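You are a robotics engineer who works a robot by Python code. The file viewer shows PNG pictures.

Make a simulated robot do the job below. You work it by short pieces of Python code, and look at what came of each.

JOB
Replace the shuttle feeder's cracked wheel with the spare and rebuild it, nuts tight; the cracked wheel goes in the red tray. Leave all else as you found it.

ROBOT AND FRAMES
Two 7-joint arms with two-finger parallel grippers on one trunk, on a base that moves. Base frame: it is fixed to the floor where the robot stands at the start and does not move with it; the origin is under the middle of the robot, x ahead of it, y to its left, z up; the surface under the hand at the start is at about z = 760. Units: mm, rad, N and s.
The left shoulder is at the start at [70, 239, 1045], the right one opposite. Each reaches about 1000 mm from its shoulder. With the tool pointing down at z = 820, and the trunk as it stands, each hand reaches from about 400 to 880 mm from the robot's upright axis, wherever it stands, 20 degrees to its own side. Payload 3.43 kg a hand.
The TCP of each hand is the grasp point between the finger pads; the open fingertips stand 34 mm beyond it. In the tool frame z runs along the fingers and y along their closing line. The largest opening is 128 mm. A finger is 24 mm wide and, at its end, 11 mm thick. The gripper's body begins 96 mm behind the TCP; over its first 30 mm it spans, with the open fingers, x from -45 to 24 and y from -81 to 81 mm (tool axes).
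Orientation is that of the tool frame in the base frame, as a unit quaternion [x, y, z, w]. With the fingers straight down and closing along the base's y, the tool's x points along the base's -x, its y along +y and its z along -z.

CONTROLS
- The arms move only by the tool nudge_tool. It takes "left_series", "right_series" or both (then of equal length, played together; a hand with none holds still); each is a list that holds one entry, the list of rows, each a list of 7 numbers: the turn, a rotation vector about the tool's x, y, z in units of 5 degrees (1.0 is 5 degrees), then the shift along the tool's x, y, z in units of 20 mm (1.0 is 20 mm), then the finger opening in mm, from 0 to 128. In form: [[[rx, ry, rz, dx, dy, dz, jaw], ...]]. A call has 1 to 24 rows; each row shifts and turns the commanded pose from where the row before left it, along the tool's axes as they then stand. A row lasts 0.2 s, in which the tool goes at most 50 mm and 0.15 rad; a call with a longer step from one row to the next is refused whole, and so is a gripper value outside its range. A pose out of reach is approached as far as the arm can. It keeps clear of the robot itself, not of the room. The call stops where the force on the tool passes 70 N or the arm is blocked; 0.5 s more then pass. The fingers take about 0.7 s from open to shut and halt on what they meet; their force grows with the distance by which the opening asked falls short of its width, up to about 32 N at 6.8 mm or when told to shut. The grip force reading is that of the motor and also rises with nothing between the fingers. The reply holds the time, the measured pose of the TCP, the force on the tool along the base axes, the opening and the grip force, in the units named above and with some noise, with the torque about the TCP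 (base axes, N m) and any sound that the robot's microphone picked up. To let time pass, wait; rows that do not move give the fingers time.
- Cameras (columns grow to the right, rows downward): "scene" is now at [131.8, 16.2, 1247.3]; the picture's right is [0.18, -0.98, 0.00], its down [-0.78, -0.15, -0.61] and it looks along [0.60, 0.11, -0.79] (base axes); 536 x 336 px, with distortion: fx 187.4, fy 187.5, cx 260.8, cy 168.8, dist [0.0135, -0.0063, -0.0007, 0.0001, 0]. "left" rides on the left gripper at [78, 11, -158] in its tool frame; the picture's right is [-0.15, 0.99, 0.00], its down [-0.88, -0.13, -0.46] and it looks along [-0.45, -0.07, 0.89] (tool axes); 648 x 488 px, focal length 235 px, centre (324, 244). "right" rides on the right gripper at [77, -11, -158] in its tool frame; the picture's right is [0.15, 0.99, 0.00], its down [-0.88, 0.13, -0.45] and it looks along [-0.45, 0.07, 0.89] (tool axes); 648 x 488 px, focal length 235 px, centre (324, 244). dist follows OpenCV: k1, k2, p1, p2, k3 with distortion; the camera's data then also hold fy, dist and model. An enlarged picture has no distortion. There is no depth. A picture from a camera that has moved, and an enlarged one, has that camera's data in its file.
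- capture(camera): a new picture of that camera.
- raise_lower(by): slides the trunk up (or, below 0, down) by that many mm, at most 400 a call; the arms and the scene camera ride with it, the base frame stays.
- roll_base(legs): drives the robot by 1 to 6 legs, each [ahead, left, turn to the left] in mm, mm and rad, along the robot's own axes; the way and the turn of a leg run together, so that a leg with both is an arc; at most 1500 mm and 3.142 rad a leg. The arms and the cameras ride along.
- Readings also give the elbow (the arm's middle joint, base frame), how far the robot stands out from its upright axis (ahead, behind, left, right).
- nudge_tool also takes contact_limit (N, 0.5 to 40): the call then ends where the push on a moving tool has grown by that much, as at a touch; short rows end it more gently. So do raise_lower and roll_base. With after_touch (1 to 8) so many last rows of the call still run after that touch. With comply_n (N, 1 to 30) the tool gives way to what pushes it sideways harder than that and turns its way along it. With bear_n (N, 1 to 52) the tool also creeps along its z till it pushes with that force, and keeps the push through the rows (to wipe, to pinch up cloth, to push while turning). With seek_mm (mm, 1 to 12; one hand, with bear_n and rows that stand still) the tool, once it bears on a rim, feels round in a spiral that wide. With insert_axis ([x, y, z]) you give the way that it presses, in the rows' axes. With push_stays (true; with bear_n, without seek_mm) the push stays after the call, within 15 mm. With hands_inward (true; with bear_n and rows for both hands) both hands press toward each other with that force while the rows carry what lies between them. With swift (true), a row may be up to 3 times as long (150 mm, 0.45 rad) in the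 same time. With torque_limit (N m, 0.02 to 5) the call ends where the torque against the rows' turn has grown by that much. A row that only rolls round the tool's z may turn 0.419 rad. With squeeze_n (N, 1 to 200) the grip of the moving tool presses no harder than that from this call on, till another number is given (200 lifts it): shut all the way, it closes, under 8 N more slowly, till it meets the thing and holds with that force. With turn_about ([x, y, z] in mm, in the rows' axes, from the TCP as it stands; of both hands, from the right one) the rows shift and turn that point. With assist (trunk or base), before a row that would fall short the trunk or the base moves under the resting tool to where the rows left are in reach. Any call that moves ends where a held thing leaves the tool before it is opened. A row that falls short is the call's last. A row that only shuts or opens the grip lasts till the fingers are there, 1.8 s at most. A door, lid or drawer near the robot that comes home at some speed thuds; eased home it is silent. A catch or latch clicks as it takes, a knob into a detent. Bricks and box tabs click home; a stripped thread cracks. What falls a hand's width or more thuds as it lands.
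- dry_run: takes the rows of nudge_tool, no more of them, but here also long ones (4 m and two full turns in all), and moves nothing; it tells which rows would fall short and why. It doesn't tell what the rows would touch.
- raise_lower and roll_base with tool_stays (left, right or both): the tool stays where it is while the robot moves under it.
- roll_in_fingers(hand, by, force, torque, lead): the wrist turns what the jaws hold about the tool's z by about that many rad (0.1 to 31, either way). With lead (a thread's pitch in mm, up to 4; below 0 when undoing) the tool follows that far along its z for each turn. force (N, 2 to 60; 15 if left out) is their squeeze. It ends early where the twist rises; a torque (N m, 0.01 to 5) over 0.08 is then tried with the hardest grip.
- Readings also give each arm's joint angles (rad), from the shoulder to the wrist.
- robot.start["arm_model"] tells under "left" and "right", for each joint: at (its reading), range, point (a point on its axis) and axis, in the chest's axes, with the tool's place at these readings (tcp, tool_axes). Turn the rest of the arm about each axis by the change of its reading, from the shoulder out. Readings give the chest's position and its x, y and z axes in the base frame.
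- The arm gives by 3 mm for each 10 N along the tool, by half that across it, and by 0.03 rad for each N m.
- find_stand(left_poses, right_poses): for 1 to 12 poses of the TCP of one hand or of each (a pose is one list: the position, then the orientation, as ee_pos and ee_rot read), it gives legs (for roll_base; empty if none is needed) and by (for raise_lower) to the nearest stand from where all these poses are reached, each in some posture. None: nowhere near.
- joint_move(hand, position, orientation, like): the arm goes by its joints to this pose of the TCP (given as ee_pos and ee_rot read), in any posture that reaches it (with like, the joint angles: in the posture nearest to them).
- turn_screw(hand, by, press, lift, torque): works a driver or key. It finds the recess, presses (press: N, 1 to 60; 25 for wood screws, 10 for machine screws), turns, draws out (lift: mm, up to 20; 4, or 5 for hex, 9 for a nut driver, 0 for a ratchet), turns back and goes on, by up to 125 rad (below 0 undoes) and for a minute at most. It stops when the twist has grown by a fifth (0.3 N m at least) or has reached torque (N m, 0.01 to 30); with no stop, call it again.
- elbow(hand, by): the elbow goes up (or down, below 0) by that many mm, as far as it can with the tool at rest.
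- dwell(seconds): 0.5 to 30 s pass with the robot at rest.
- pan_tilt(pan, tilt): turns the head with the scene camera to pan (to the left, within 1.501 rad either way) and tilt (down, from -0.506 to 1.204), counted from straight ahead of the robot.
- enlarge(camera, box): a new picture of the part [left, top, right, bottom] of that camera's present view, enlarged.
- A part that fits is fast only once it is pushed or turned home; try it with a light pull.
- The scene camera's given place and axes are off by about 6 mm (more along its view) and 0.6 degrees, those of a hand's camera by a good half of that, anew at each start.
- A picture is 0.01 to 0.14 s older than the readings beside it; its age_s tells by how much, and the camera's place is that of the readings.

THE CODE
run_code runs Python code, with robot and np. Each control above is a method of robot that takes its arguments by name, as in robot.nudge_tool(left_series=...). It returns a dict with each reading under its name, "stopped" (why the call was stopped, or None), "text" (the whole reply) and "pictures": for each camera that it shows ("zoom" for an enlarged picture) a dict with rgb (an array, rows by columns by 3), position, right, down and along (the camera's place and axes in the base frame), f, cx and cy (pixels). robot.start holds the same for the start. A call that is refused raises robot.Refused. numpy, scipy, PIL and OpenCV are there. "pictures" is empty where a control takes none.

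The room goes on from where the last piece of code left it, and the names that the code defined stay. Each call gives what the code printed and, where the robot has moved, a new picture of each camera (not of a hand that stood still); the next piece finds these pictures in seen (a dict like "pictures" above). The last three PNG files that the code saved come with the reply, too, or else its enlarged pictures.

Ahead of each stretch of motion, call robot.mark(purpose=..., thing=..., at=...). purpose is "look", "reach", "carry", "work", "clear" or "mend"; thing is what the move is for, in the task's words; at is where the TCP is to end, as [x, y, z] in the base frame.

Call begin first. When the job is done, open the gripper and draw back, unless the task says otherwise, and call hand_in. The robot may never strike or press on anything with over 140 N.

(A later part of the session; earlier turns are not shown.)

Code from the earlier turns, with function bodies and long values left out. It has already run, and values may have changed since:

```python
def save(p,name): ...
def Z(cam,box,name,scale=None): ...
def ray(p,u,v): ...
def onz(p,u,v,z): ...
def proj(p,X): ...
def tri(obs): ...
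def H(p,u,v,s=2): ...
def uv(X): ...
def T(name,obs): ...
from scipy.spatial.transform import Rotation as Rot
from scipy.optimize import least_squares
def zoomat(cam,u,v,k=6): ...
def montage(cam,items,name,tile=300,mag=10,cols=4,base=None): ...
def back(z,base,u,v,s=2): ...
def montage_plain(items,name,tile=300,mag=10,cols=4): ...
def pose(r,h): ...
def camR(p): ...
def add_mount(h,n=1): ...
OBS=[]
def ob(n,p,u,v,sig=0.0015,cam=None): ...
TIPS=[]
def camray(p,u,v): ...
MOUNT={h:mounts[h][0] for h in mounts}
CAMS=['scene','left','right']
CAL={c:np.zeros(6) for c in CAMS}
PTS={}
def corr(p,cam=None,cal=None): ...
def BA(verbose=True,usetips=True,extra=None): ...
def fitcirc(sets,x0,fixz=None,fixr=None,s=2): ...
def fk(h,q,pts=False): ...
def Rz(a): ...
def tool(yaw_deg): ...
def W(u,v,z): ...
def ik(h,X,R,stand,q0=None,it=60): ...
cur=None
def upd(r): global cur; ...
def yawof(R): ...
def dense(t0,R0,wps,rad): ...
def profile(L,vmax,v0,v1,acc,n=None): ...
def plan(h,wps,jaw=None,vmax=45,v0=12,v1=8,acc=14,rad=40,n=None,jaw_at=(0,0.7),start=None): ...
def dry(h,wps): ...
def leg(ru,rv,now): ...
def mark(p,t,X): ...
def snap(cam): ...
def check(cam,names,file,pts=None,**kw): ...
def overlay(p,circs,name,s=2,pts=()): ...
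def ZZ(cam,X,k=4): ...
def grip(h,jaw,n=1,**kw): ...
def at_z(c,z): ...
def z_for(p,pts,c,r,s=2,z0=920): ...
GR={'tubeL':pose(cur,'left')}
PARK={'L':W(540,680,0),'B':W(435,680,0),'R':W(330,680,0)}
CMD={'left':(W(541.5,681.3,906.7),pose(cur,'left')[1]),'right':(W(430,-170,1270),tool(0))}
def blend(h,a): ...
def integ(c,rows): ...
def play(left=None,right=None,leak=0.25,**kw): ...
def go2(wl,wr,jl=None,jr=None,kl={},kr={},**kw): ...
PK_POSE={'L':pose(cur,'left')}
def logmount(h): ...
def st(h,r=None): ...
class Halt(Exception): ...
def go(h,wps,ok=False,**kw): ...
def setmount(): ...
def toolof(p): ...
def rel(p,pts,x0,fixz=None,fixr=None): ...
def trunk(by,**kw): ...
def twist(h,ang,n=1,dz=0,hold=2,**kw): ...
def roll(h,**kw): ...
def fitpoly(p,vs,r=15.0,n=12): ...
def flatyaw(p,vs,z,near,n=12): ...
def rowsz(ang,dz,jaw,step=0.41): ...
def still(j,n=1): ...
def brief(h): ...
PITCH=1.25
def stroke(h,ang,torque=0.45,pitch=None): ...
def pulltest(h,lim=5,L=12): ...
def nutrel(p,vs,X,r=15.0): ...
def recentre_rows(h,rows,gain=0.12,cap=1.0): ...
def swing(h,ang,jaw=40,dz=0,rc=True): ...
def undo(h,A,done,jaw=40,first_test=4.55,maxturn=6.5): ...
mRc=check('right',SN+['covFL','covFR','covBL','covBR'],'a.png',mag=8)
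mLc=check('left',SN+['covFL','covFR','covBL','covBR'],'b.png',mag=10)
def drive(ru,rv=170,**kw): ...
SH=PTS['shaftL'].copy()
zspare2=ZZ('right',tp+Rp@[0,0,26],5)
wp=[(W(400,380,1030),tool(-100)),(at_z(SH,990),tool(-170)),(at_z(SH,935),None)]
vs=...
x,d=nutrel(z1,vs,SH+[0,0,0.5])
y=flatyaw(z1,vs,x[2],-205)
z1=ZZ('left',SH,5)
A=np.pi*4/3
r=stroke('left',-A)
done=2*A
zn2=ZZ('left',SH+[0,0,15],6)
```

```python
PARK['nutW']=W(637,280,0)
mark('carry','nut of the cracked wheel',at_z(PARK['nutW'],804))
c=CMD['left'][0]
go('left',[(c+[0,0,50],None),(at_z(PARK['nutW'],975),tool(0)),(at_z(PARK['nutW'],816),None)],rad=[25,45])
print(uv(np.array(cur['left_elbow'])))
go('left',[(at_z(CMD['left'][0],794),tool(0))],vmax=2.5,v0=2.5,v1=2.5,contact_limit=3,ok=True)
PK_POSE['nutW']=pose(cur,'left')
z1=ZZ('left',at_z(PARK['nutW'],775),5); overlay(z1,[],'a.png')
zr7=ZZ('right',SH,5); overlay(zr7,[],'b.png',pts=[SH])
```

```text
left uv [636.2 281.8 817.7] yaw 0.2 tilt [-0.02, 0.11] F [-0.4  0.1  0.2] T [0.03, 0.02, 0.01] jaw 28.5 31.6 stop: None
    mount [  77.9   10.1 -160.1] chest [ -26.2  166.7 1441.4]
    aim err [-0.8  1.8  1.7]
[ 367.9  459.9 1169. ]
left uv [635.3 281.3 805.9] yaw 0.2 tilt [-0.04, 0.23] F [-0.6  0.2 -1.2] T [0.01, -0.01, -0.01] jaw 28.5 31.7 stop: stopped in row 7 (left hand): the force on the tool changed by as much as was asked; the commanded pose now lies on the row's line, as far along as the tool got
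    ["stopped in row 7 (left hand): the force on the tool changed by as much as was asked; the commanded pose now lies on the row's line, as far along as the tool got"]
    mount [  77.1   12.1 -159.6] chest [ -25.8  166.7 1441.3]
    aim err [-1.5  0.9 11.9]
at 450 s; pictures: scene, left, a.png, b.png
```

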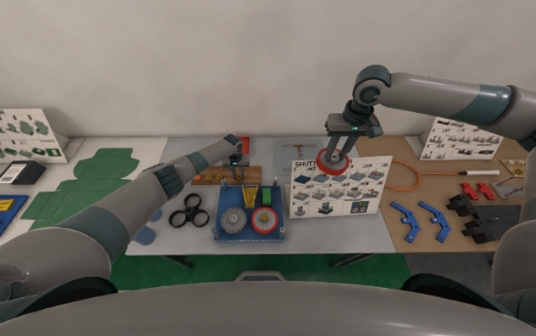

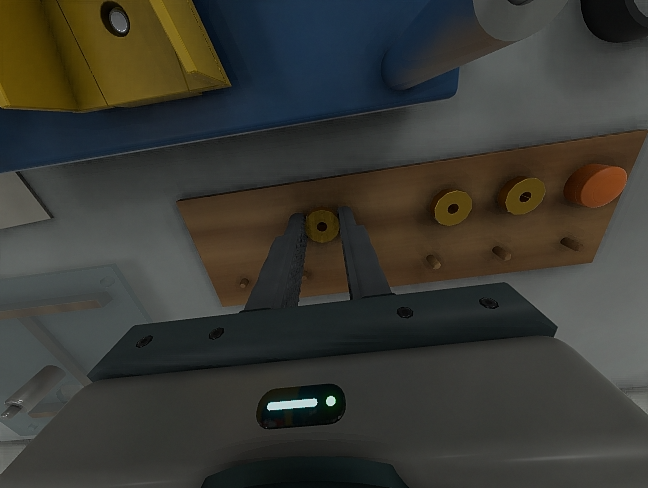

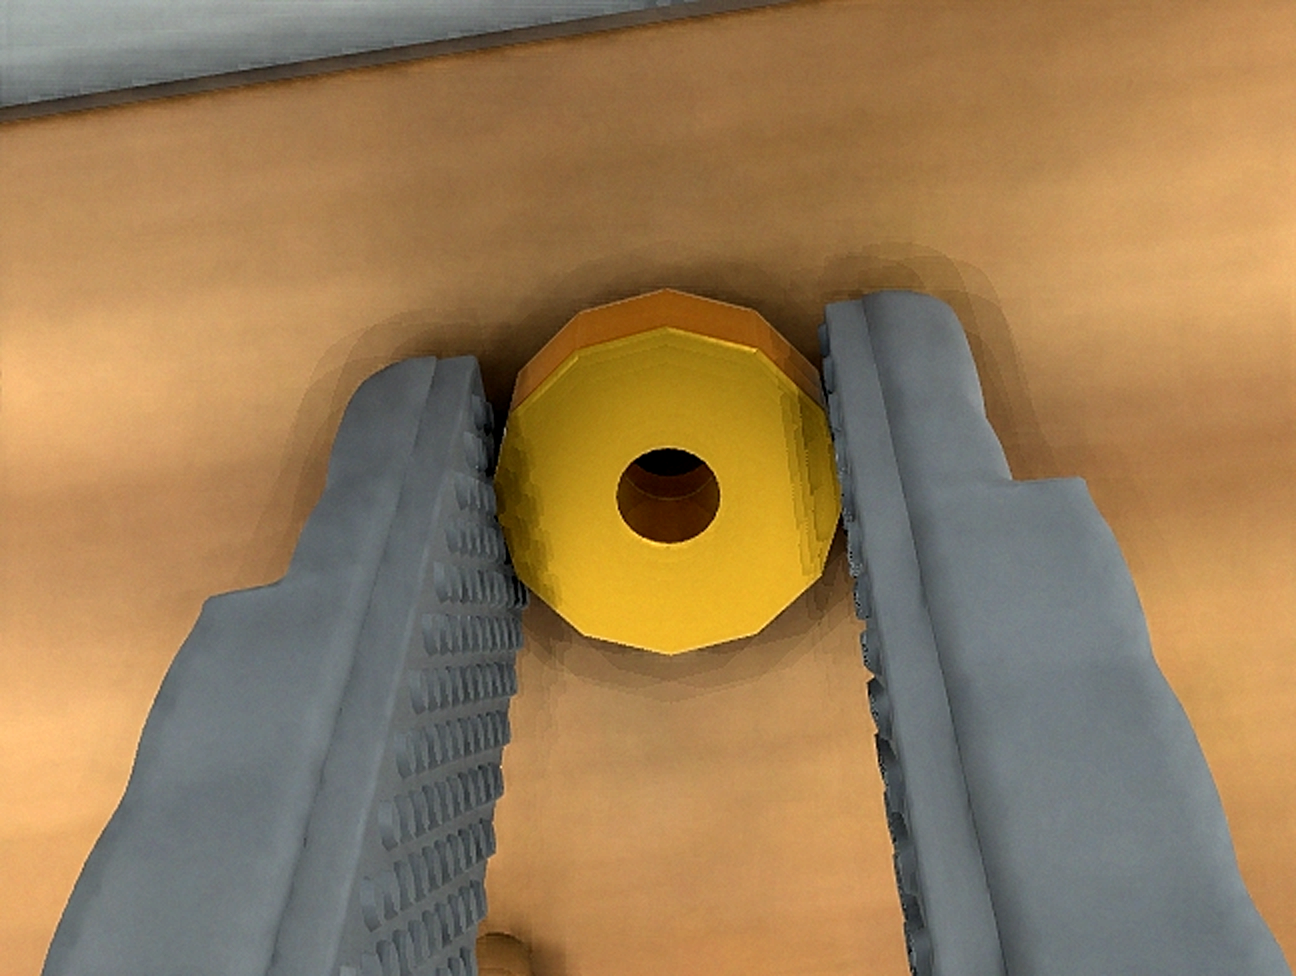

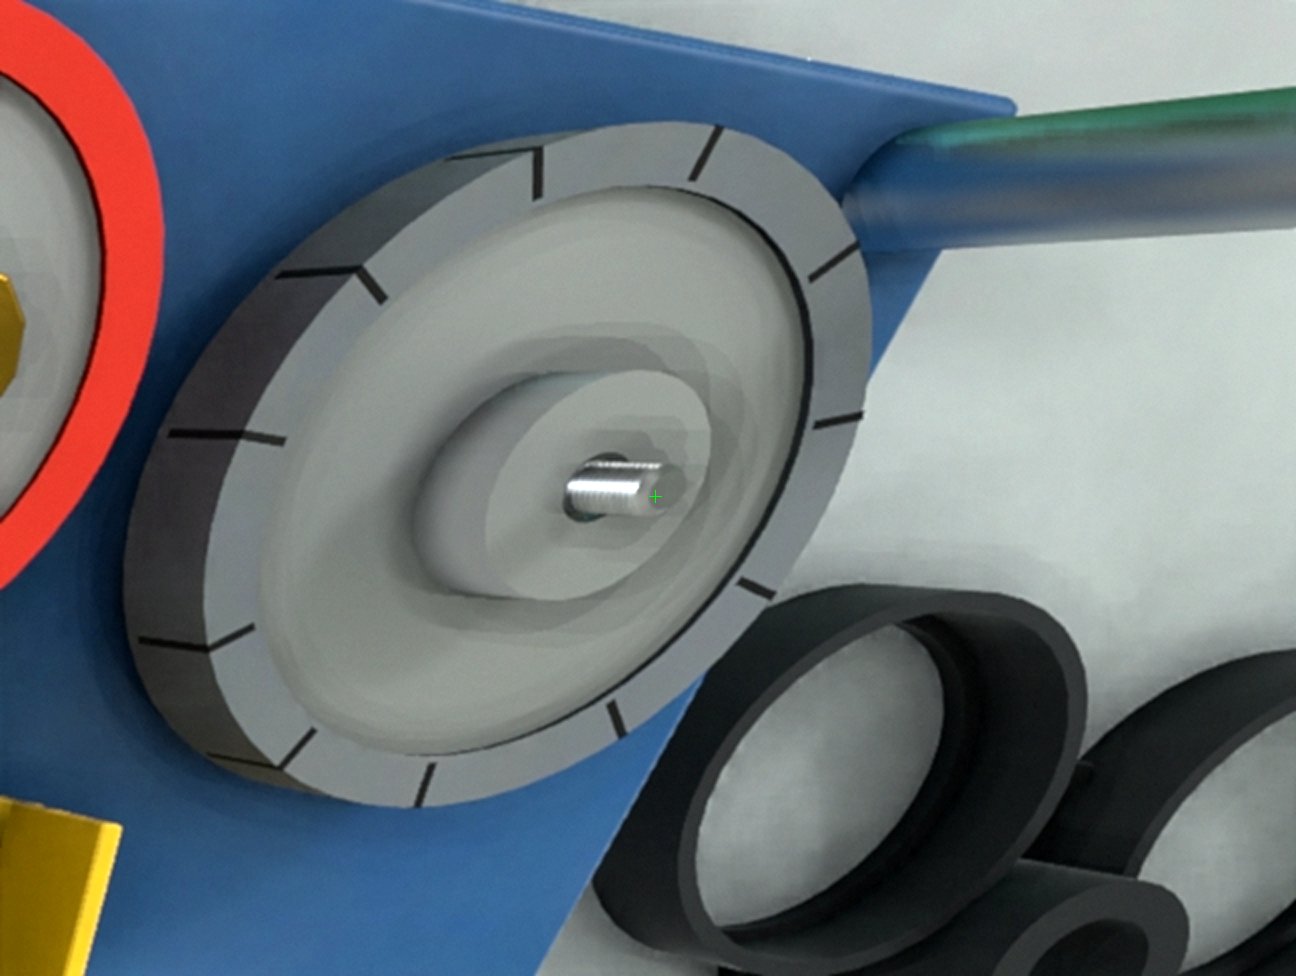

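```python
X=onz(*H(corr(zr7),668,487),883.6); print('shaft',uv(X))
print('hub top z',z_for(zr7,[(486,520),(640,370),(712,440),(555,600)],X,18.0,z0=868))
print('hub foot z',z_for(zr7,[(413,520),(470,410),(435,575)],X,18.0,z0=855))
mark('clear','nut of the cracked wheel',at_z(PARK['nutW'],860))
grip('left',54)
mark('reach','cracked wheel',at_z(SH,890))
go('left',[(at_z(CMD['left'][0],980),None),(at_z(SH,975),tool(0)),(at_z(SH,925),None)],rad=[45,25])
print(uv(np.array(cur['left_elbow'])))
z1=ZZ('left',SH-[0,0,15],5); overlay(z1,[[*SH[:2],868.5,18]],'a.png')
```

```text
shaft [370.9 282.2 883.6]
hub top z (np.float64(869.7668557550278), array([ 0.1, -0.4,  0. ,  0.4]))
hub foot z (np.float64(853.4186744842663), array([ 0. , -0. , -0.1]))
left uv [635.2 280.5 807.5] yaw 0.2 tilt [-0.04, 0.23] F [-0.8 -0.6  0.1] T [-0.01, -0.03, 0.0] jaw 53.9 0.0 stop: None
    mount [  77.9   13.9 -159.7] chest [ -26.1  166.6 1441.3]
left uv [373.9 282.  926.9] yaw 0.2 tilt [0.07, 0.25] F [-0.  -0.2  0.1] T [0.01, 0.01, 0.02] jaw 53.9 0.2 stop: None
    mount [  79.5   13.  -159.4] chest [ -29.2  166.6 1443.1]
    aim err [1.3 1.1 1.9]
[ 277.6  606.7 1145.3]
at 454 s; pictures: scene, left, a.png
```

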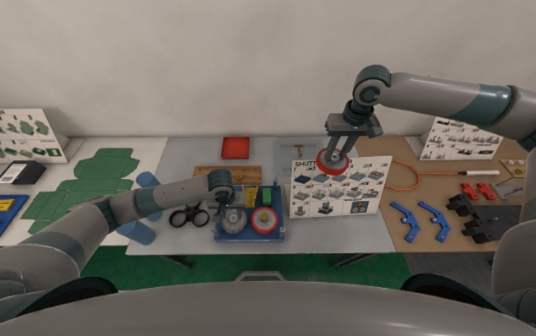

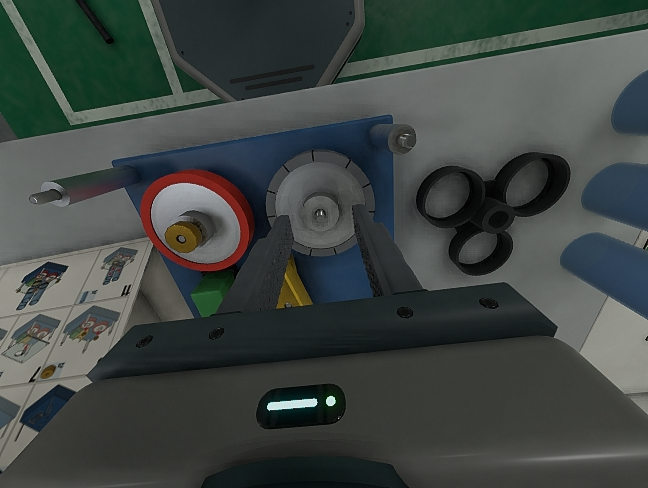

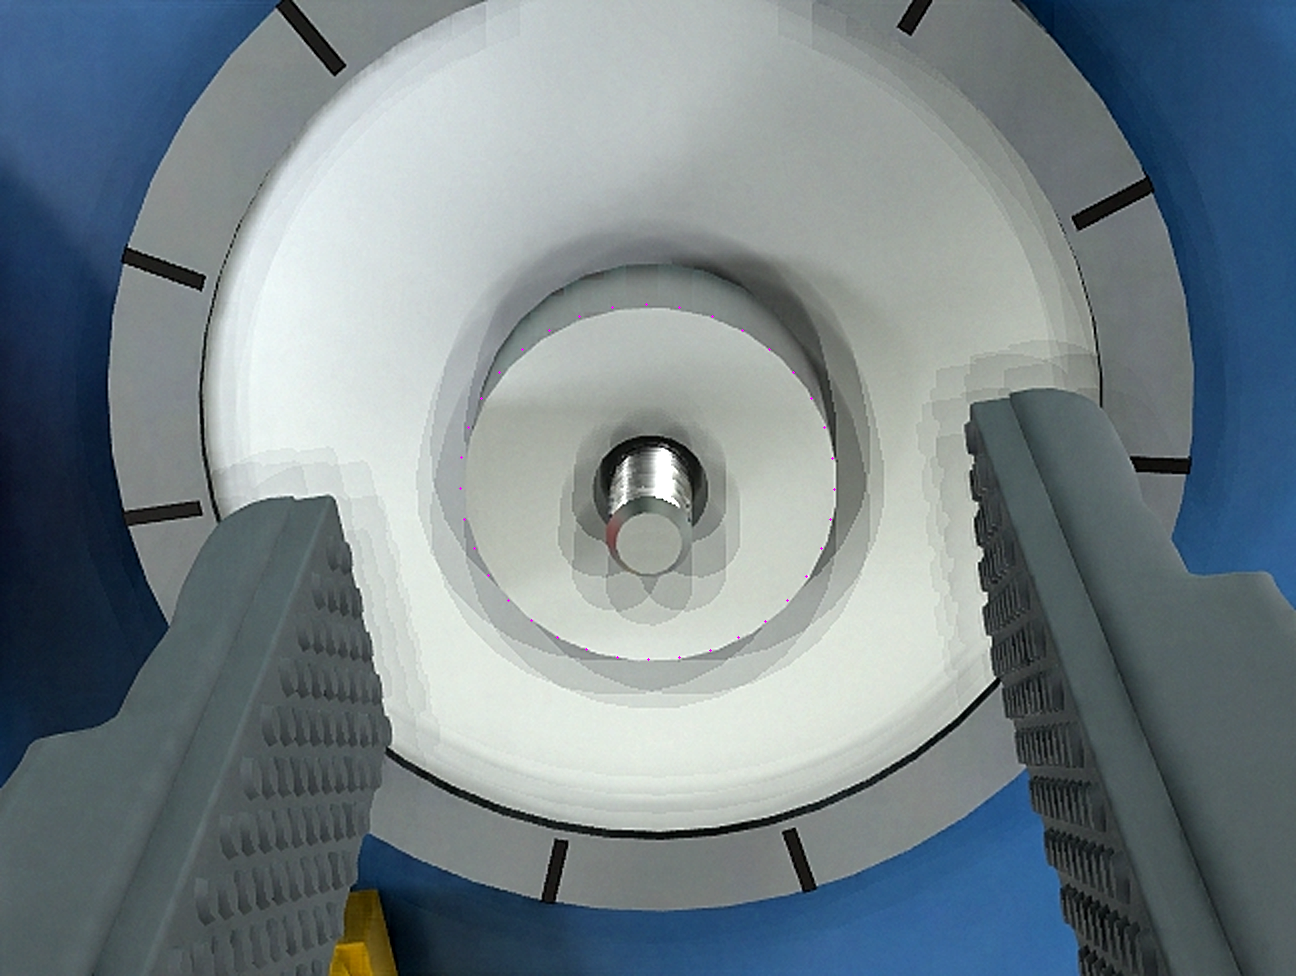

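```python
ob('shaftL',*H(z1,650,543),0.0015); ob('shaftL',*H(zr7,668,487),0.002)
x,d=nutrel(z1,[(465,484),(836,484),(651,307),(651,661)],np.array([*SH[:2],869.]),r=18.0)
go('left',[(CMD['left'][0]+[d[0],d[1],d[2]+22],tool(0))],vmax=12,v0=12,v1=4)
grip('left',0,1)
GR['wheel']=pose(cur,'left')
F=np.array(cur['left_ft_force']); F[2]=0
TRAY=W(873,330,0)
mark('carry','cracked wheel',at_z(TRAY,822))
go('left',[(CMD['left'][0]+F*0.12+[0,0,64],None)],vmax=5,v0=3,v1=5,contact_limit=12,ok=True,hold=2)
brief('left')
zr7=ZZ('right',SH,4); overlay(zr7,[],'b.png',pts=[SH])
```

```text
fit [373.2 281.2 867.4] r 18.0 res 0.05 tool at [372.4 283.1 926.8] in tool [-0.7 -2.1 59.4]
fit [372.9 281.2 868.2] r 17.9 res 0.05 tool at [372.4 283.1 926.8] in tool [-0.4 -2.  58.6]
left uv [372.3 280.8 889.8] yaw 0.2 tilt [0.09, 0.13] F [0.1 0.5 1.1] T [0.03, -0.02, 0.02] jaw 53.7 0.2 stop: None
    mount [  78.    11.2 -159.5] chest [ -29.5  166.6 1443.1]
    aim err [-1.1  1.5  0.9]
left uv [372.3 280.9 889.8] yaw 0.1 tilt [0.02, -0.11] F [-0.2  0.2  3.9] T [0.01, -0.01, 0.02] jaw 35.4 31.7 stop: None
    mount [  79.4   10.5 -160. ] chest [ -29.5  166.7 1443.1]
left uv [370.9 279.5 952.1] yaw 0.1 tilt [0.0, 0.0] F [-0.2 -1.1 -3.5] T [-0.03, -0.02, -0.01] jaw 35.4 31.8 stop: None
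    mount [  76.8   11.1 -158.8] chest [ -29.   166.7 1442.9]
    aim err [-2.  -0.5 -1.2]
  t460 [370.9 279.5 952.1] yaw 0 tilt [0.0, 0.0] meanF [-0.1 -0.2 -2.9] Tz -0.01 jaw 35.4 elb 1151 j7 1.4  []
at 460 s; pictures: scene, left, b.png
```

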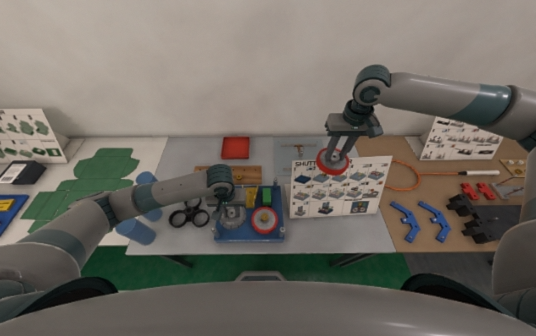

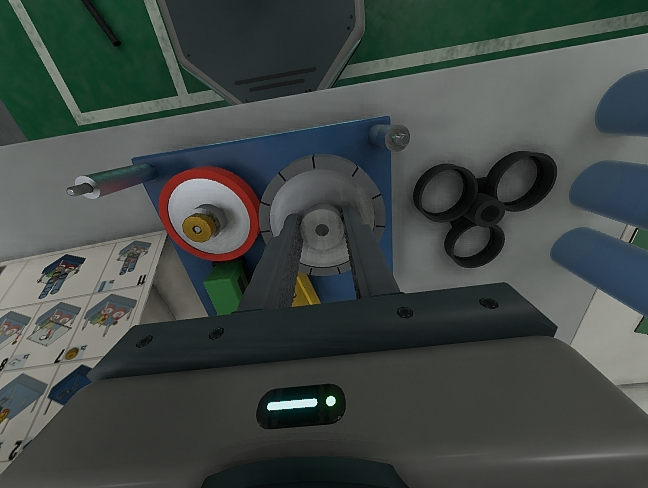

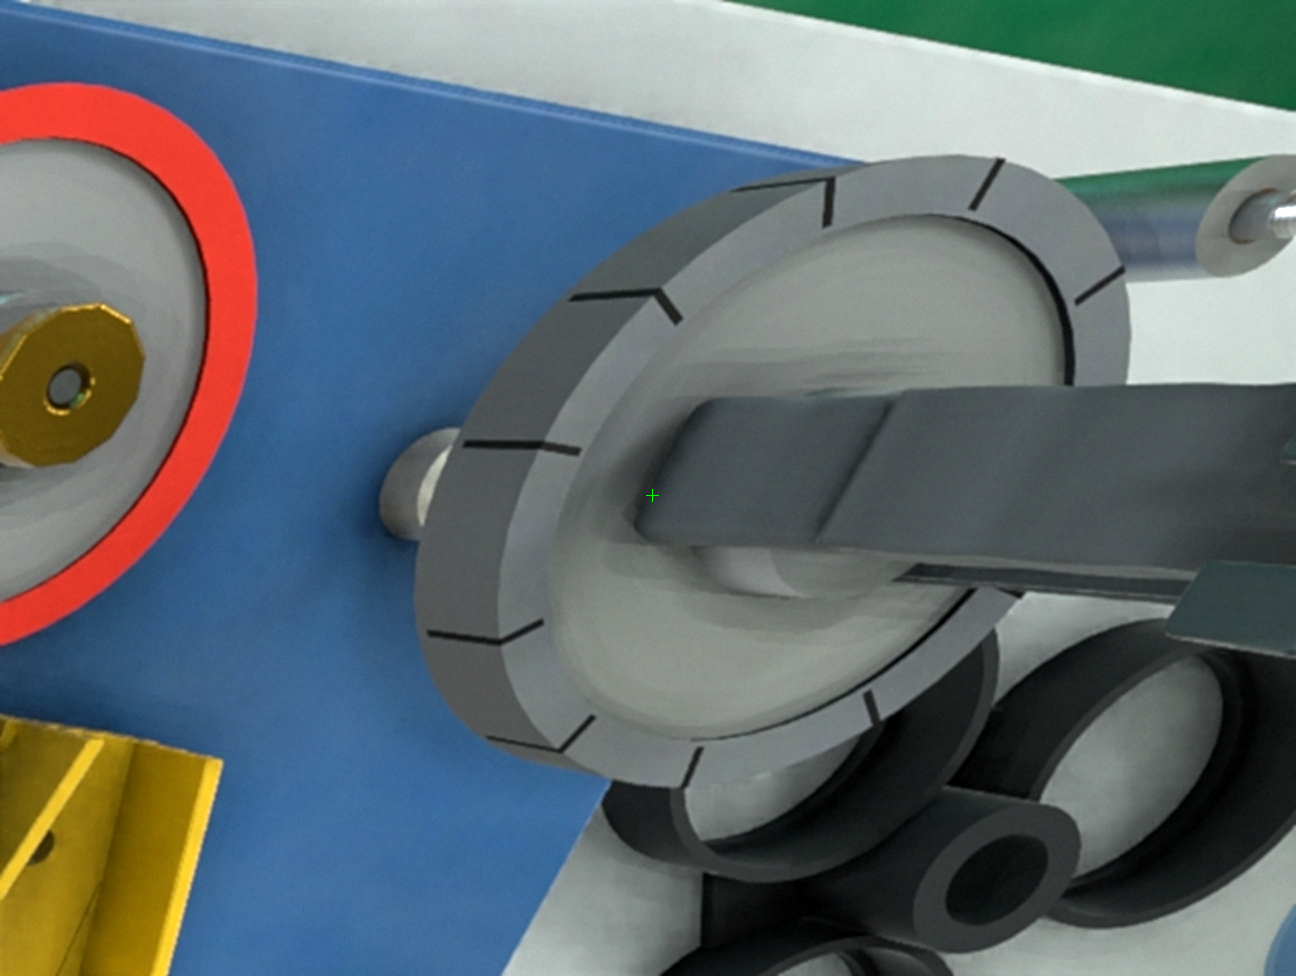

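```python
vs=[(458,492),(867,492),(662,302),(662,680)]
tp,Rp=toolof(zspare2); xs,ds=rel(zspare2,vs,[*(tp+Rp@[0,0,26]),18],fixr=18.0)
OFF_SP=Rp.T@ds; print(OFF_SP)
SH=PTS['shaftL'].copy()
off=tool(0)@np.array([OFF_SP[0],OFF_SP[1],0])
mark('carry','spare wheel',at_z(SH-off,894))
wl=[(CMD['left'][0]+[0,0,70],None),(W(520,545,1080),tool(0))]
wr=[(W(430,60,1120),None),(at_z(SH-off,1030),tool(0)),(at_z(SH-off,962),None)]
dry('right',wr+[(at_z(SH,894),None)])
go2(wl,wr,kl=dict(rad=30),kr=dict(rad=[50,35],v0=5,acc=10,vmax=40,v1=6))
print(uv(np.array(cur['right_elbow'])))
zl8=ZZ('left',SH,5); overlay(zl8,[],'a.png',pts=[SH])
zr8=ZZ('right',SH+[0,0,30],3); overlay(zr8,[],'b.png',pts=[SH])
mR8=check('right',['nutFL','studFR','shaftR','studBL'],'c.png')
```

```text
fit [ 637.8  -91.2 1127.3] r 18.0 res 0.01 tool at [ 636.4  -91.1 1155. ] in tool [-1.5 -0.1 27.7]
[-1.5 -0.1 27.7]
right dry: right hand would fall short: row 2, 3, 4 (row 2: the arm would meet the other arm; short by 119.0 mm and 0.0 rad; the last pose is in reach with the trunk moved by -400.0 mm; with assist the robot looks for a place from which the rows are in reach)
left uv [ 519.1  546.1 1079. ] yaw 0.1 tilt [0.0, 0.0] F [-0.1  0.2 -2.6] T [0.02, -0.04, 0.01] jaw 35.4 31.8 stop: None
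    mount [  77.6   12.6 -159.4] chest [ -28.   170.4 1442.4]
right uv [371.1 283.5 961. ] yaw 0.1 tilt [-0.11, -0.02] F [ 0.1 -0.3 -4.2] T [0.01, -0.05, -0.02] jaw 35.8 31.9 stop: None
    mount [  78.2  -13.2 -160.7] chest [ -28.   170.4 1442.4]
[ 419.   -50.3 1244.6]
at 464 s; pictures: scene, right, left, a.png, b.png, c.png
```

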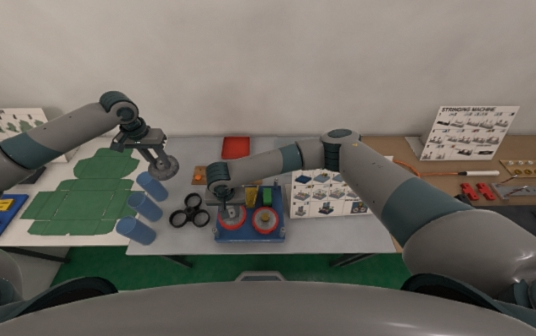

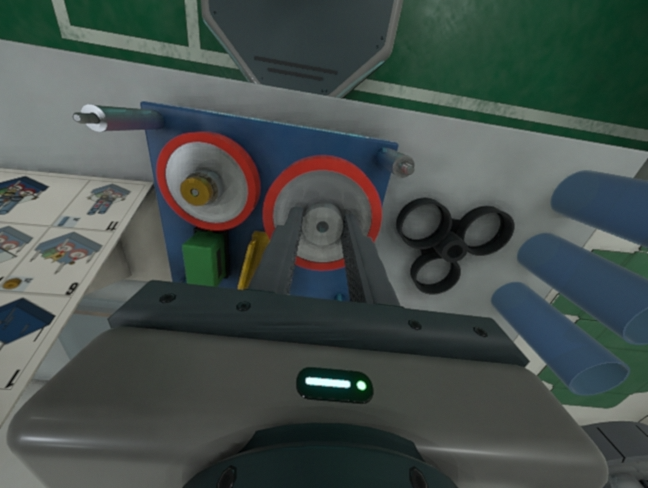

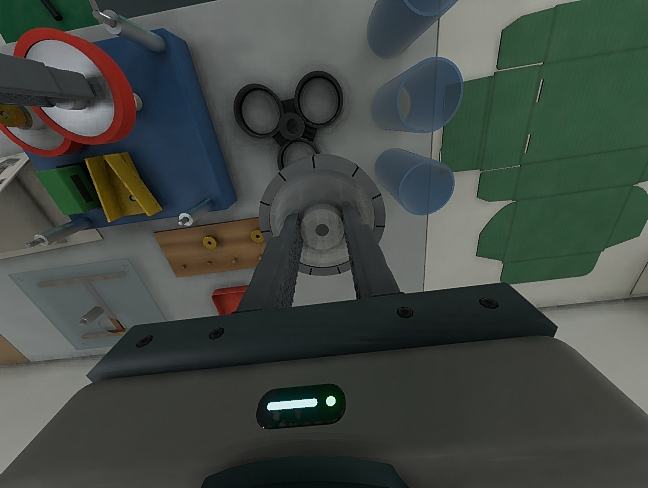

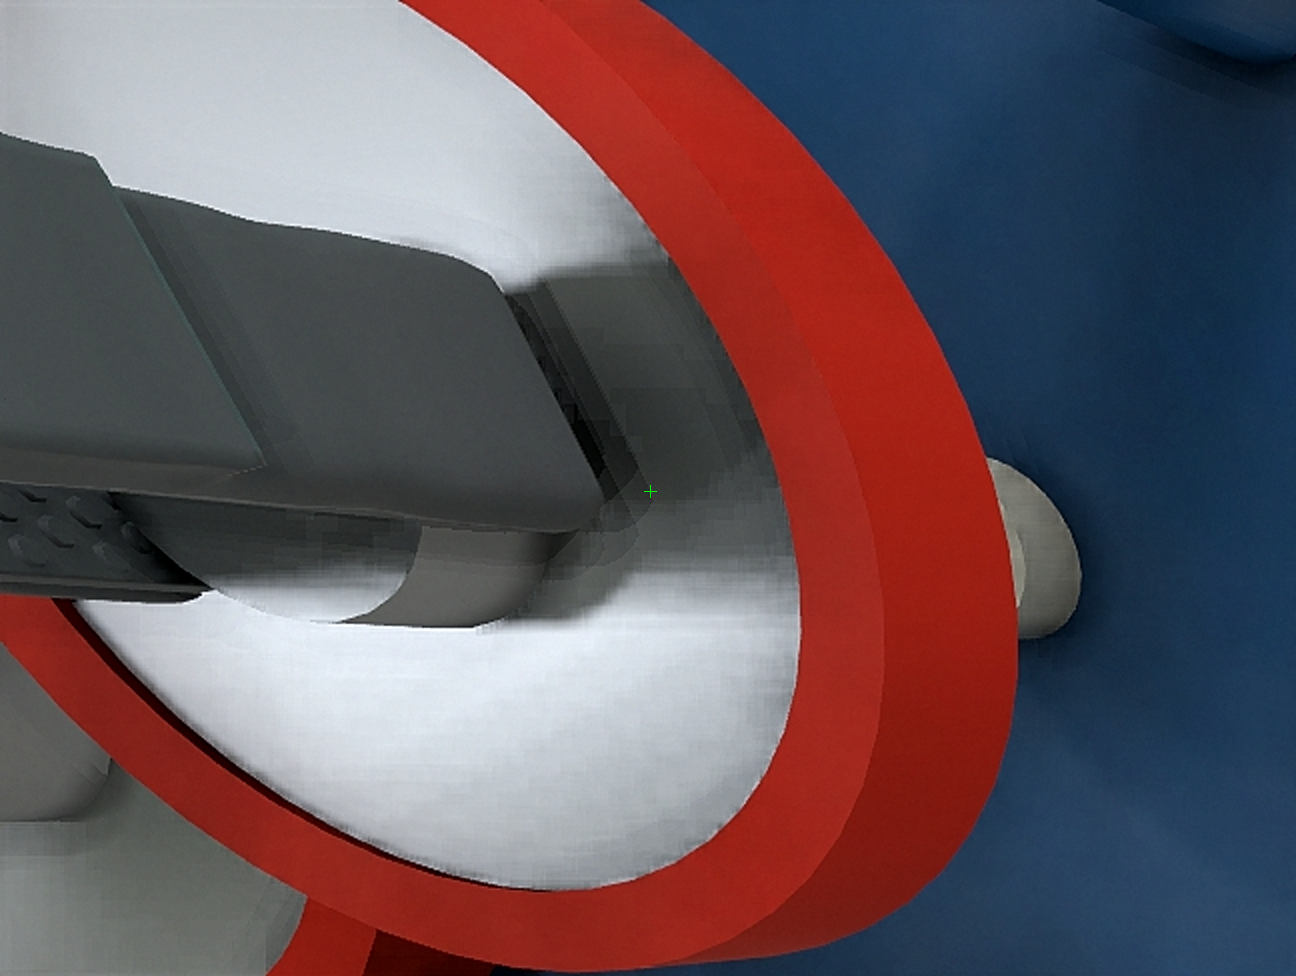

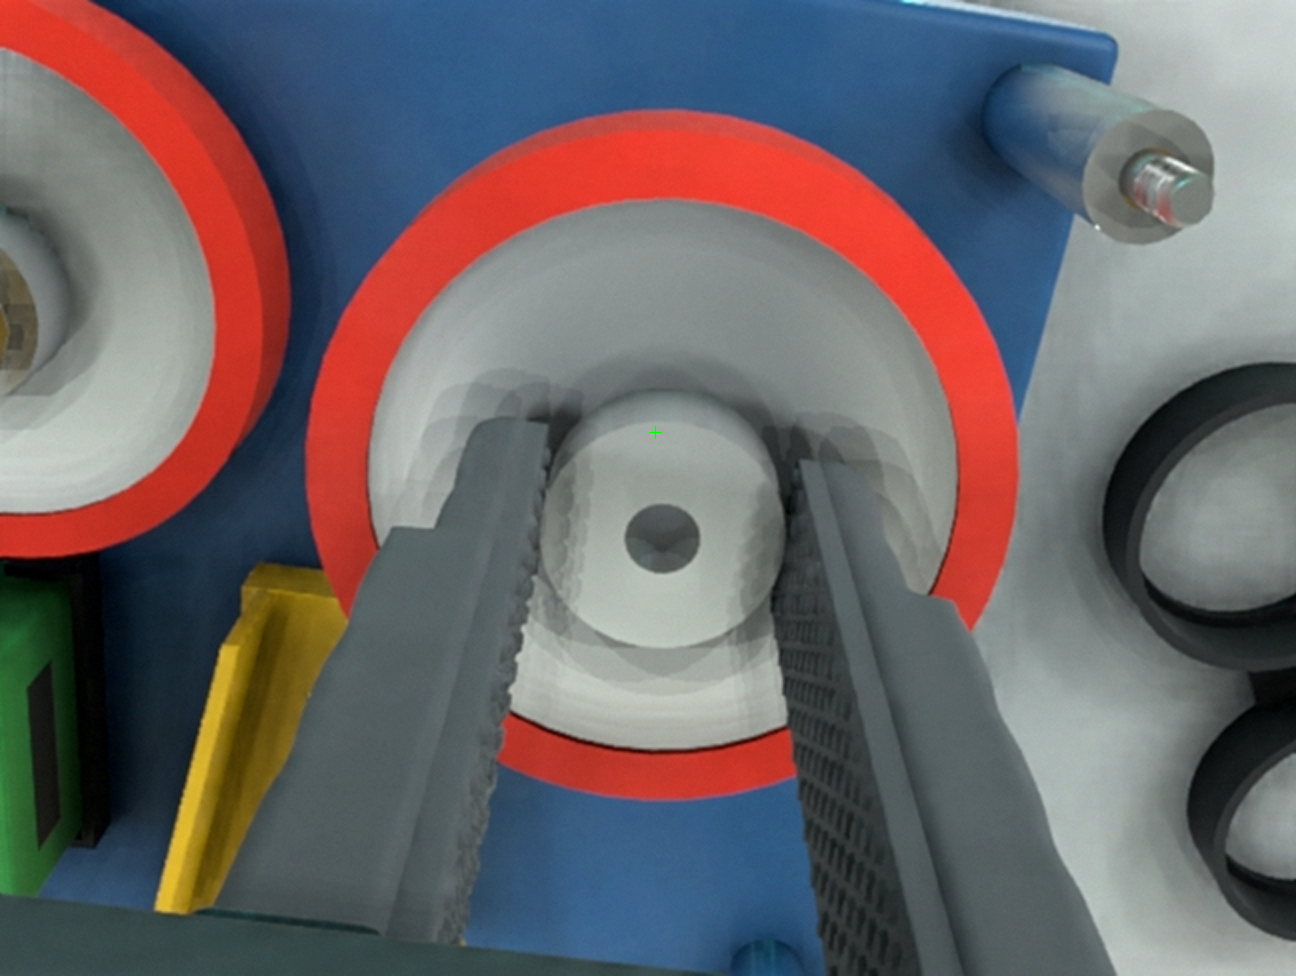

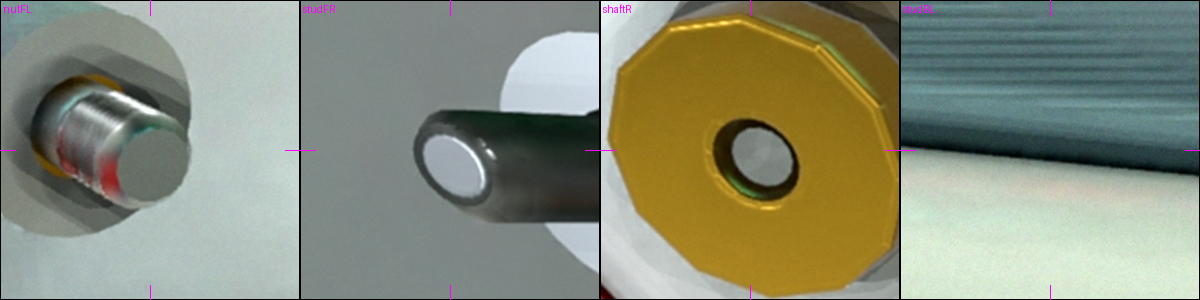

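```python
for n,u,v in [('nutFL',153,167),('studFR',454,165),('shaftR',762,157)]: ob(n,mR8[n],u,v)
for n,u,v in [('nutFL',138,163),('studFR',441,172)]: ob(n,mRc[n],u,v)
for n,u,v in [('nutFL',154,157),('nutBR',455,152),('studBL',752,156)]: ob(n,mLc[n],u,v)
from scipy.sparse import lil_matrix
POSE={}
def key(p): return tuple(np.round(p['position'],1))
def BA2(skip=('tableFL','sheetTL','sheetBL','covFL','covFR','covBL','covBR')):
    O=[o for o in OBS if o[0] not in skip]
    names=[n for n in sorted({o[0] for o in O}) if sum(o[0]==n for o in O)>1]; O=[o for o in O if o[0] in names]
    keys=sorted({key(o[2]) for o in O}); nP=len(names); nK=len(keys)
    pi=np.array([names.index(o[0]) for o in O]); ci=np.array([CAMS.index(o[1]) for o in O]); ki=np.array([keys.index(key(o[2])) for o in O])
    T=np.array([o[2]['position'] for o in O],float); RR=np.array([camR(o[2]) for o in O]); D=np.array([camray(o[2],o[3],o[4]) for o in O]); sg=np.array([o[5] for o in O])*0.4
    x0=np.concatenate([CAL[c] for c in CAMS]+[[11.3]]+[PTS[n] if n in PTS else tri([(o[2],o[3],o[4]) for o in O if o[0]==n])[0] for n in names]+[np.zeros(6*nK)])
    def res(x,det=False):
        C=x[:18].reshape(3,6); P=x[19:19+3*nP].reshape(-1,3); K=x[19+3*nP:].reshape(-1,6)
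        w=Rot.from_rotvec(-K[ki,:3]).apply(P[pi]-T-K[ki,3:])
        e=Rot.from_rotvec(-C[ci,:3]).apply(np.einsum('nji,nj->ni',RR,w)-C[ci,3:]); L=np.linalg.norm(e,axis=1); er=e/L[:,None]-D
        if det: return np.linalg.norm(er,axis=1)*L
        out=[(er/np.hypot(sg,0.12/L)[:,None]).ravel()]
        for cam,d,sx,y in TIPS:
            c=CAMS.index(cam);t,R=MOUNT[cam]
            q=Rot.from_rotvec(-C[c,:3]).apply(R.T@(np.array([sx*x[18],y,34])-t)-C[c,3:]); out.append((q/np.linalg.norm(q)-d)/0.003)
        out.append((C[:,:3]/np.array([0.01,0.006,0.006])[:,None]).ravel()); out.append((C[:,3:]/np.array([6,3.5,3.5])[:,None]).ravel())
        out.append((K[:,:3]/0.0015).ravel()); out.append((K[:,3:]/1.0).ravel())
        return np.concatenate(out)
    s=least_squares(res,x0,loss='soft_l1',x_scale='jac',max_nfev=40); x=s.x
    for i,c in enumerate(CAMS): CAL[c]=x[6*i:6*i+6].copy()
    for k,n in enumerate(names): PTS[n]=x[19+3*k:22+3*k].copy()
    K=x[19+3*nP:].reshape(-1,6)
    for k,kk in enumerate(keys): POSE[kk]=K[k]
    e=res(x,True); print('rms mm',np.sqrt((e**2).mean()).round(2),'worst',[(O[i][0],O[i][1],round(e[i],1)) for i in np.argsort(-e)[:4]],'pose sd',np.round(K.std(0),4).tolist())
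    for c in CAMS: print(c,np.round(np.degrees(CAL[c][:3]),2).tolist(),CAL[c][3:])
    for n in names: print(n,np.round(uv(PTS[n]),2).tolist())
setmount(); BA2()
def locate(obs,verbose=True):
    """obs: (point name or xyz, picture, u, v) from one standing pose -> corrected tool pose and a corrector for pictures"""
    p0=obs[0][1]; o0=np.array(p0['position'],float)
    P=[PTS[o[0]] if isinstance(o[0],str) else o[0] for o in obs]; rs=[ray(corr(o[1]),o[2],o[3]) for o in obs]
    def f(x,det=False):
        Q=Rot.from_rotvec(x[:3]); out=[]
        for X,(o,d) in zip(P,rs):
            w=X-(o+x[3:]); out.append(np.cross(w,Q.apply(d))/0.25)
        if det: return [round(float(np.linalg.norm(a))*0.25,2) for a in out]
        return np.concatenate(out+[x[:3]/0.0015,x[3:]/1.5])
    x=least_squares(f,np.zeros(6),x_scale=[.001]*3+[1]*3).x; Q=Rot.from_rotvec(x[:3]).as_matrix()
    if verbose: print('locate shift',uv(x[3:]),'rot',np.round(np.degrees(x[:3]),2).tolist(),'res',f(x,True))
    def fix(p):
        q=dict(p); q['position']=np.array(p['position'])+x[3:]
        for k in ('right','down','along'): q[k]=Q@np.array(p[k])
        return q
    return fix
fx=locate([('nutFL',mR8['nutFL'],153,167),('studFR',mR8['studFR'],454,165),('shaftR',mR8['shaftR'],762,157)])
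q=fx(zr8); tp,Rp=toolof(q); print('tool',uv(tp))
xh,d=rel(q,[(540,536),(785,536),(662,422),(662,648)],[*SH[:2],935,18],fixr=18.0)
xt,d=rel(q,[(306,465),(1018,460),(660,129),(665,801)],[*SH[:2],920,55],fixr=55.0)
print('shaft',uv(PTS['shaftL']))
```

```text
left 65 [  78.1   11.6 -159.5]
right 15 [  77.4  -12.8 -159.7]
rms mm 0.3 worst [('peg1', 'scene', np.float64(0.9)), ('studBL', 'right', np.float64(0.8)), ('studFR', 'scene', np.float64(0.8)), ('boardFL', 'left', np.float64(0.7))] pose sd [0.0003, 0.0003, 0.0005, 0.4361, 0.4429, 0.2811]
scene [-0.65, 0.1, 0.35] [ 3.   5.  -3.4]
left [-0.08, 0.04, 0.01] [1.6 0.  4.7]
right [-0.24, 0.16, 0.11] [ 2.1 -0.4 -2.6]
boardBL [718.61, 538.32, 764.4]
boardBR [720.15, 159.3, 764.47]
boardFL [599.91, 538.2, 763.09]
nutBR [541.37, 95.02, 921.19]
nutFL [315.08, 348.9, 920.69]
peg1 [689.61, 503.72, 779.15]
peg6 [690.12, 193.62, 772.7]
pin [428.52, 214.58, 956.54]
shaftL [373.11, 281.18, 883.51]
shaftR [373.23, 149.09, 882.93]
spare [810.43, -298.06, 793.37]
studBL [540.96, 334.94, 916.36]
studFR [315.34, 80.48, 915.89]
locate shift [-0.7 -0.3 -0.3] rot [-0.01, 0.01, 0.05] res [0.12, 0.07, 0.05]
tool [369.6 282.3 961.7]
fit [371.4 282.3 932.8] r 18.0 res 0.01 tool at [369.6 282.3 961.7] in tool [-1.9  0.1 28.9]
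fit [371.  282.1 919.7] r 55.0 res 0.11 tool at [369.6 282.3 961.7] in tool [-1.5 -0.1 42. ]
shaft [373.1 281.2 883.5]
at 464 s; pictures: none, as the robot has not moved
```

```python
SH=PTS['shaftL'].copy()
d=SH-0.5*(xh[:3]+xt[:3]); d[2]=0
c=CMD['right'][0]+d
go('right',[(c+[0,0,-8],None),(at_z(c,886),None)],rad=2,vmax=4,v0=4,v1=2.5,contact_limit=7,ok=True)
zl8=ZZ('left',SH-[0,0,20],4); overlay(zl8,[],'a.png',pts=[SH])
zr8=ZZ('right',SH,4); overlay(zr8,[],'b.png',pts=[SH])
```

```text
right uv [371.6 281.9 930.1] yaw 0.1 tilt [-0.11, -0.02] F [ 0.4  0.4 -3. ] T [0.02, 0.0, -0.02] jaw 35.8 31.8 stop: stopped in row 11 (right hand): the force on the tool changed by as much as was asked; the commanded pose now lies on the row's line, as far along as the tool got
    ["stopped in row 11 (right hand): the force on the tool changed by as much as was asked; the commanded pose now lies on the row's line, as far along as the tool got"]
    mount [  78.2  -12.3 -159.5] chest [ -28.6  170.8 1442.8]
    aim err [-1.4  2.  44.1]
at 467 s; pictures: scene, right, a.png, b.png
```

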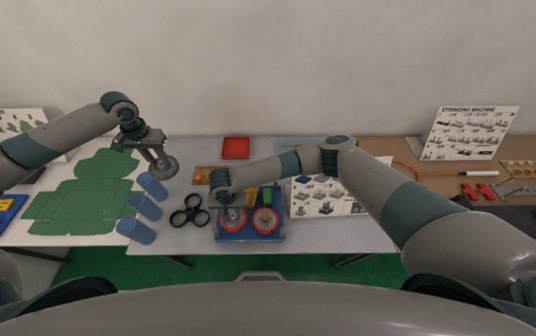

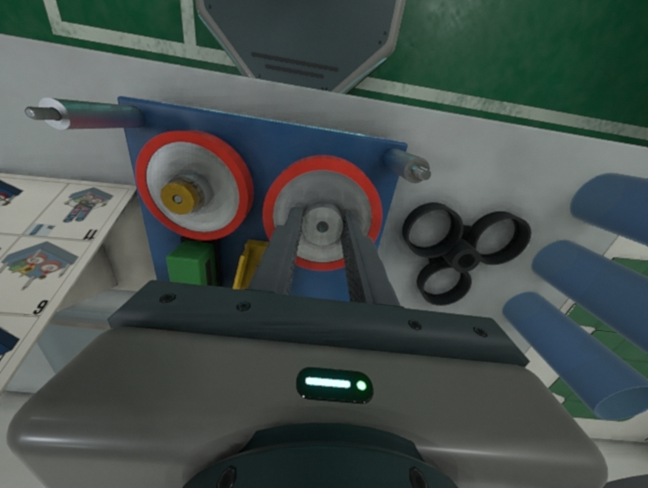

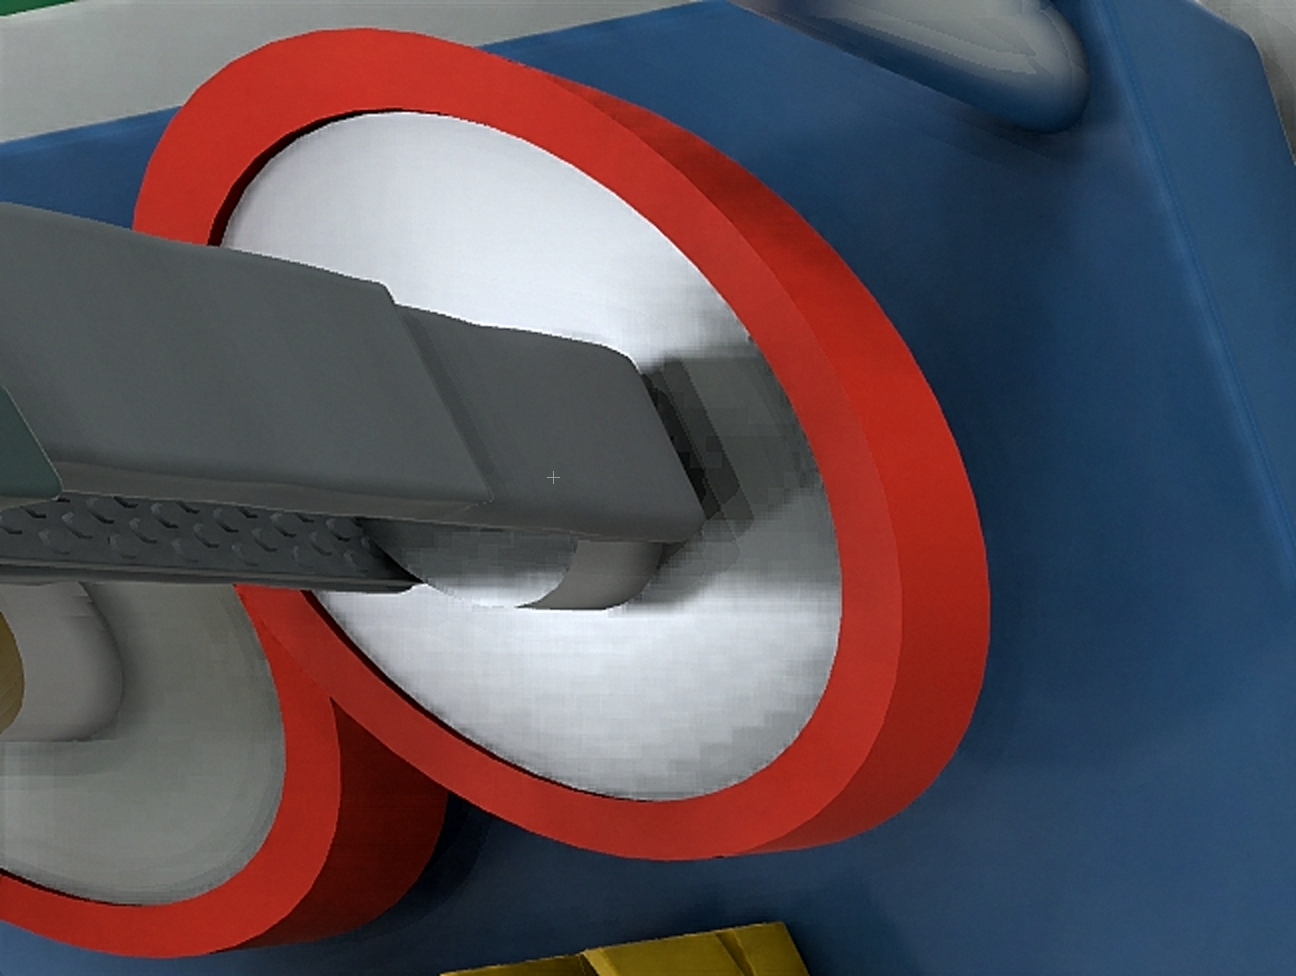

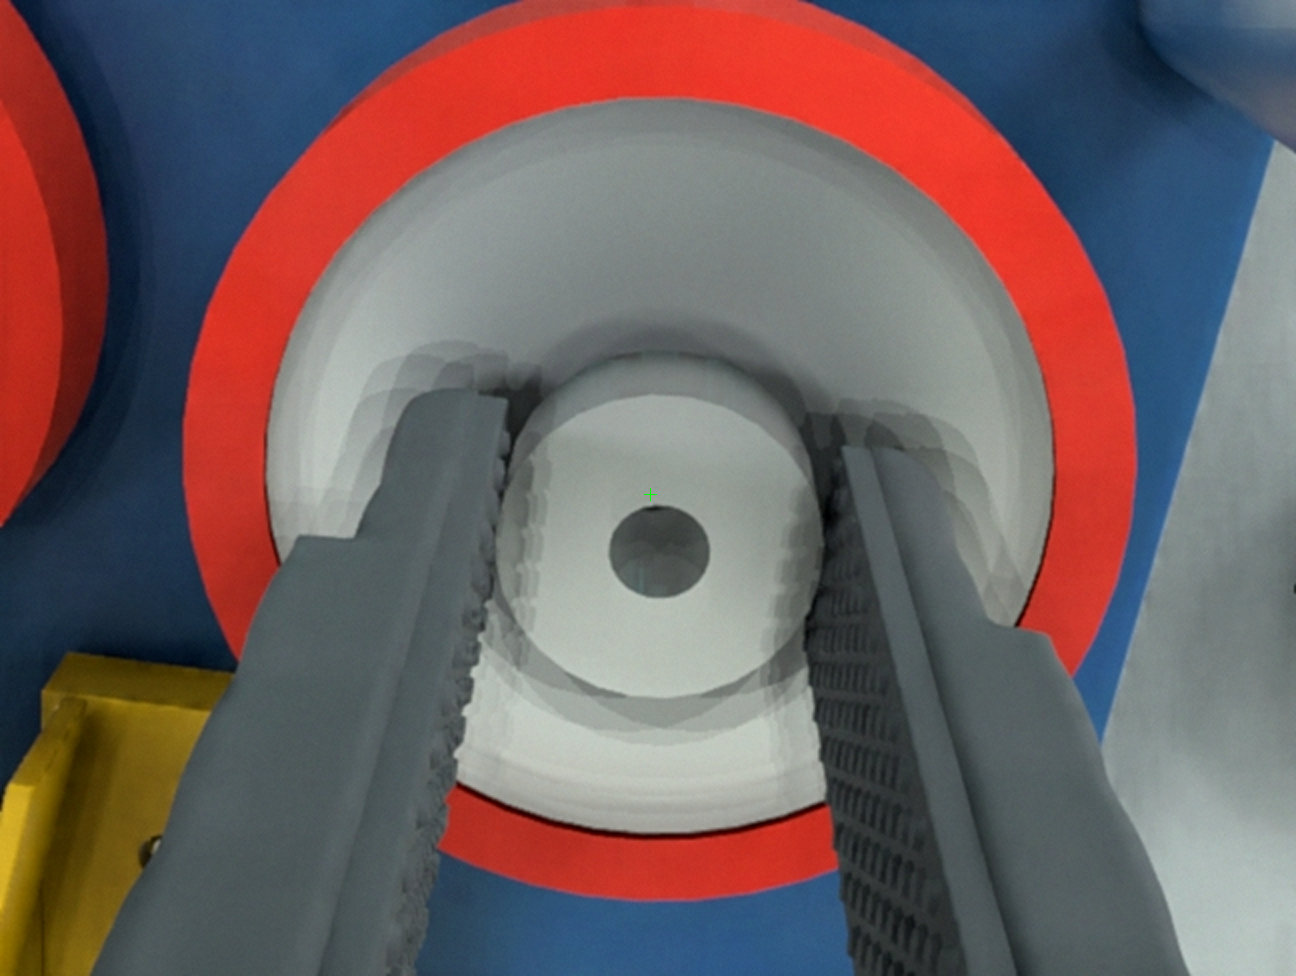

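```python
mR9=check('right',['nutFL','studFR','shaftR'],'c.png',cols=3)
```

```text
at 467 s; pictures: c.png
```

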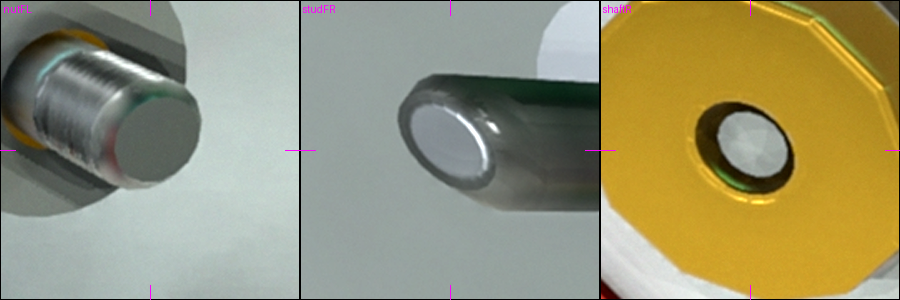

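```python
fx=locate([('nutFL',mR9['nutFL'],158,139),('studFR',mR9['studFR'],447,140),('shaftR',mR9['shaftR'],753,144)])
q=fx(zr8)
xh,d=rel(q,[(497,549),(823,549),(660,395),(660,698)],[*SH[:2],902,18],fixr=18.0)
xt,d=rel(q,[(183,455),(1136,450),(660,5),(662,902)],[*SH[:2],890,55],fixr=55.0)
d=SH-0.5*(xh[:3]+xt[:3]); d[2]=0; print(uv(d))
assert np.linalg.norm(d)<2
c=CMD['right'][0]+d
go('right',[(c,None),(at_z(c,886),None)],rad=0,vmax=3,v0=1,acc=1,v1=2.5,contact_limit=7,ok=True)
```

```text
locate shift [ 0.7 -0.3 -0.1] rot [0.0, -0.01, -0.03] res [0.07, 0.08, 0.09]
fit [373.6 282.1 901. ] r 18.0 res 0.07 tool at [371.7 282.  929.9] in tool [-1.9  0.2 28.9]
fit [373.2 282.  888.1] r 55.0 res 0.05 tool at [371.7 282.  929.9] in tool [-1.5  0.1 41.8]
[-0.3 -0.9  0. ]
right uv [371.  280.2 897.4] yaw 0.1 tilt [-0.13, 0.09] F [ 0.1  0.3 -0.6] T [-0.02, -0.03, -0.01] jaw 35.8 31.5 stop: stopped in row 16 (right hand): the force on the tool changed by as much as was asked; the commanded pose now lies on the row's line, as far along as the tool got
    ["stopped in row 16 (right hand): the force on the tool changed by as much as was asked; the commanded pose now lies on the row's line, as far along as the tool got"]
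    mount [  77.4  -12.1 -159. ] chest [ -28.3  170.7 1442.7]
    aim err [-1.7  1.1 11.4]
at 471 s; pictures: scene, right
```

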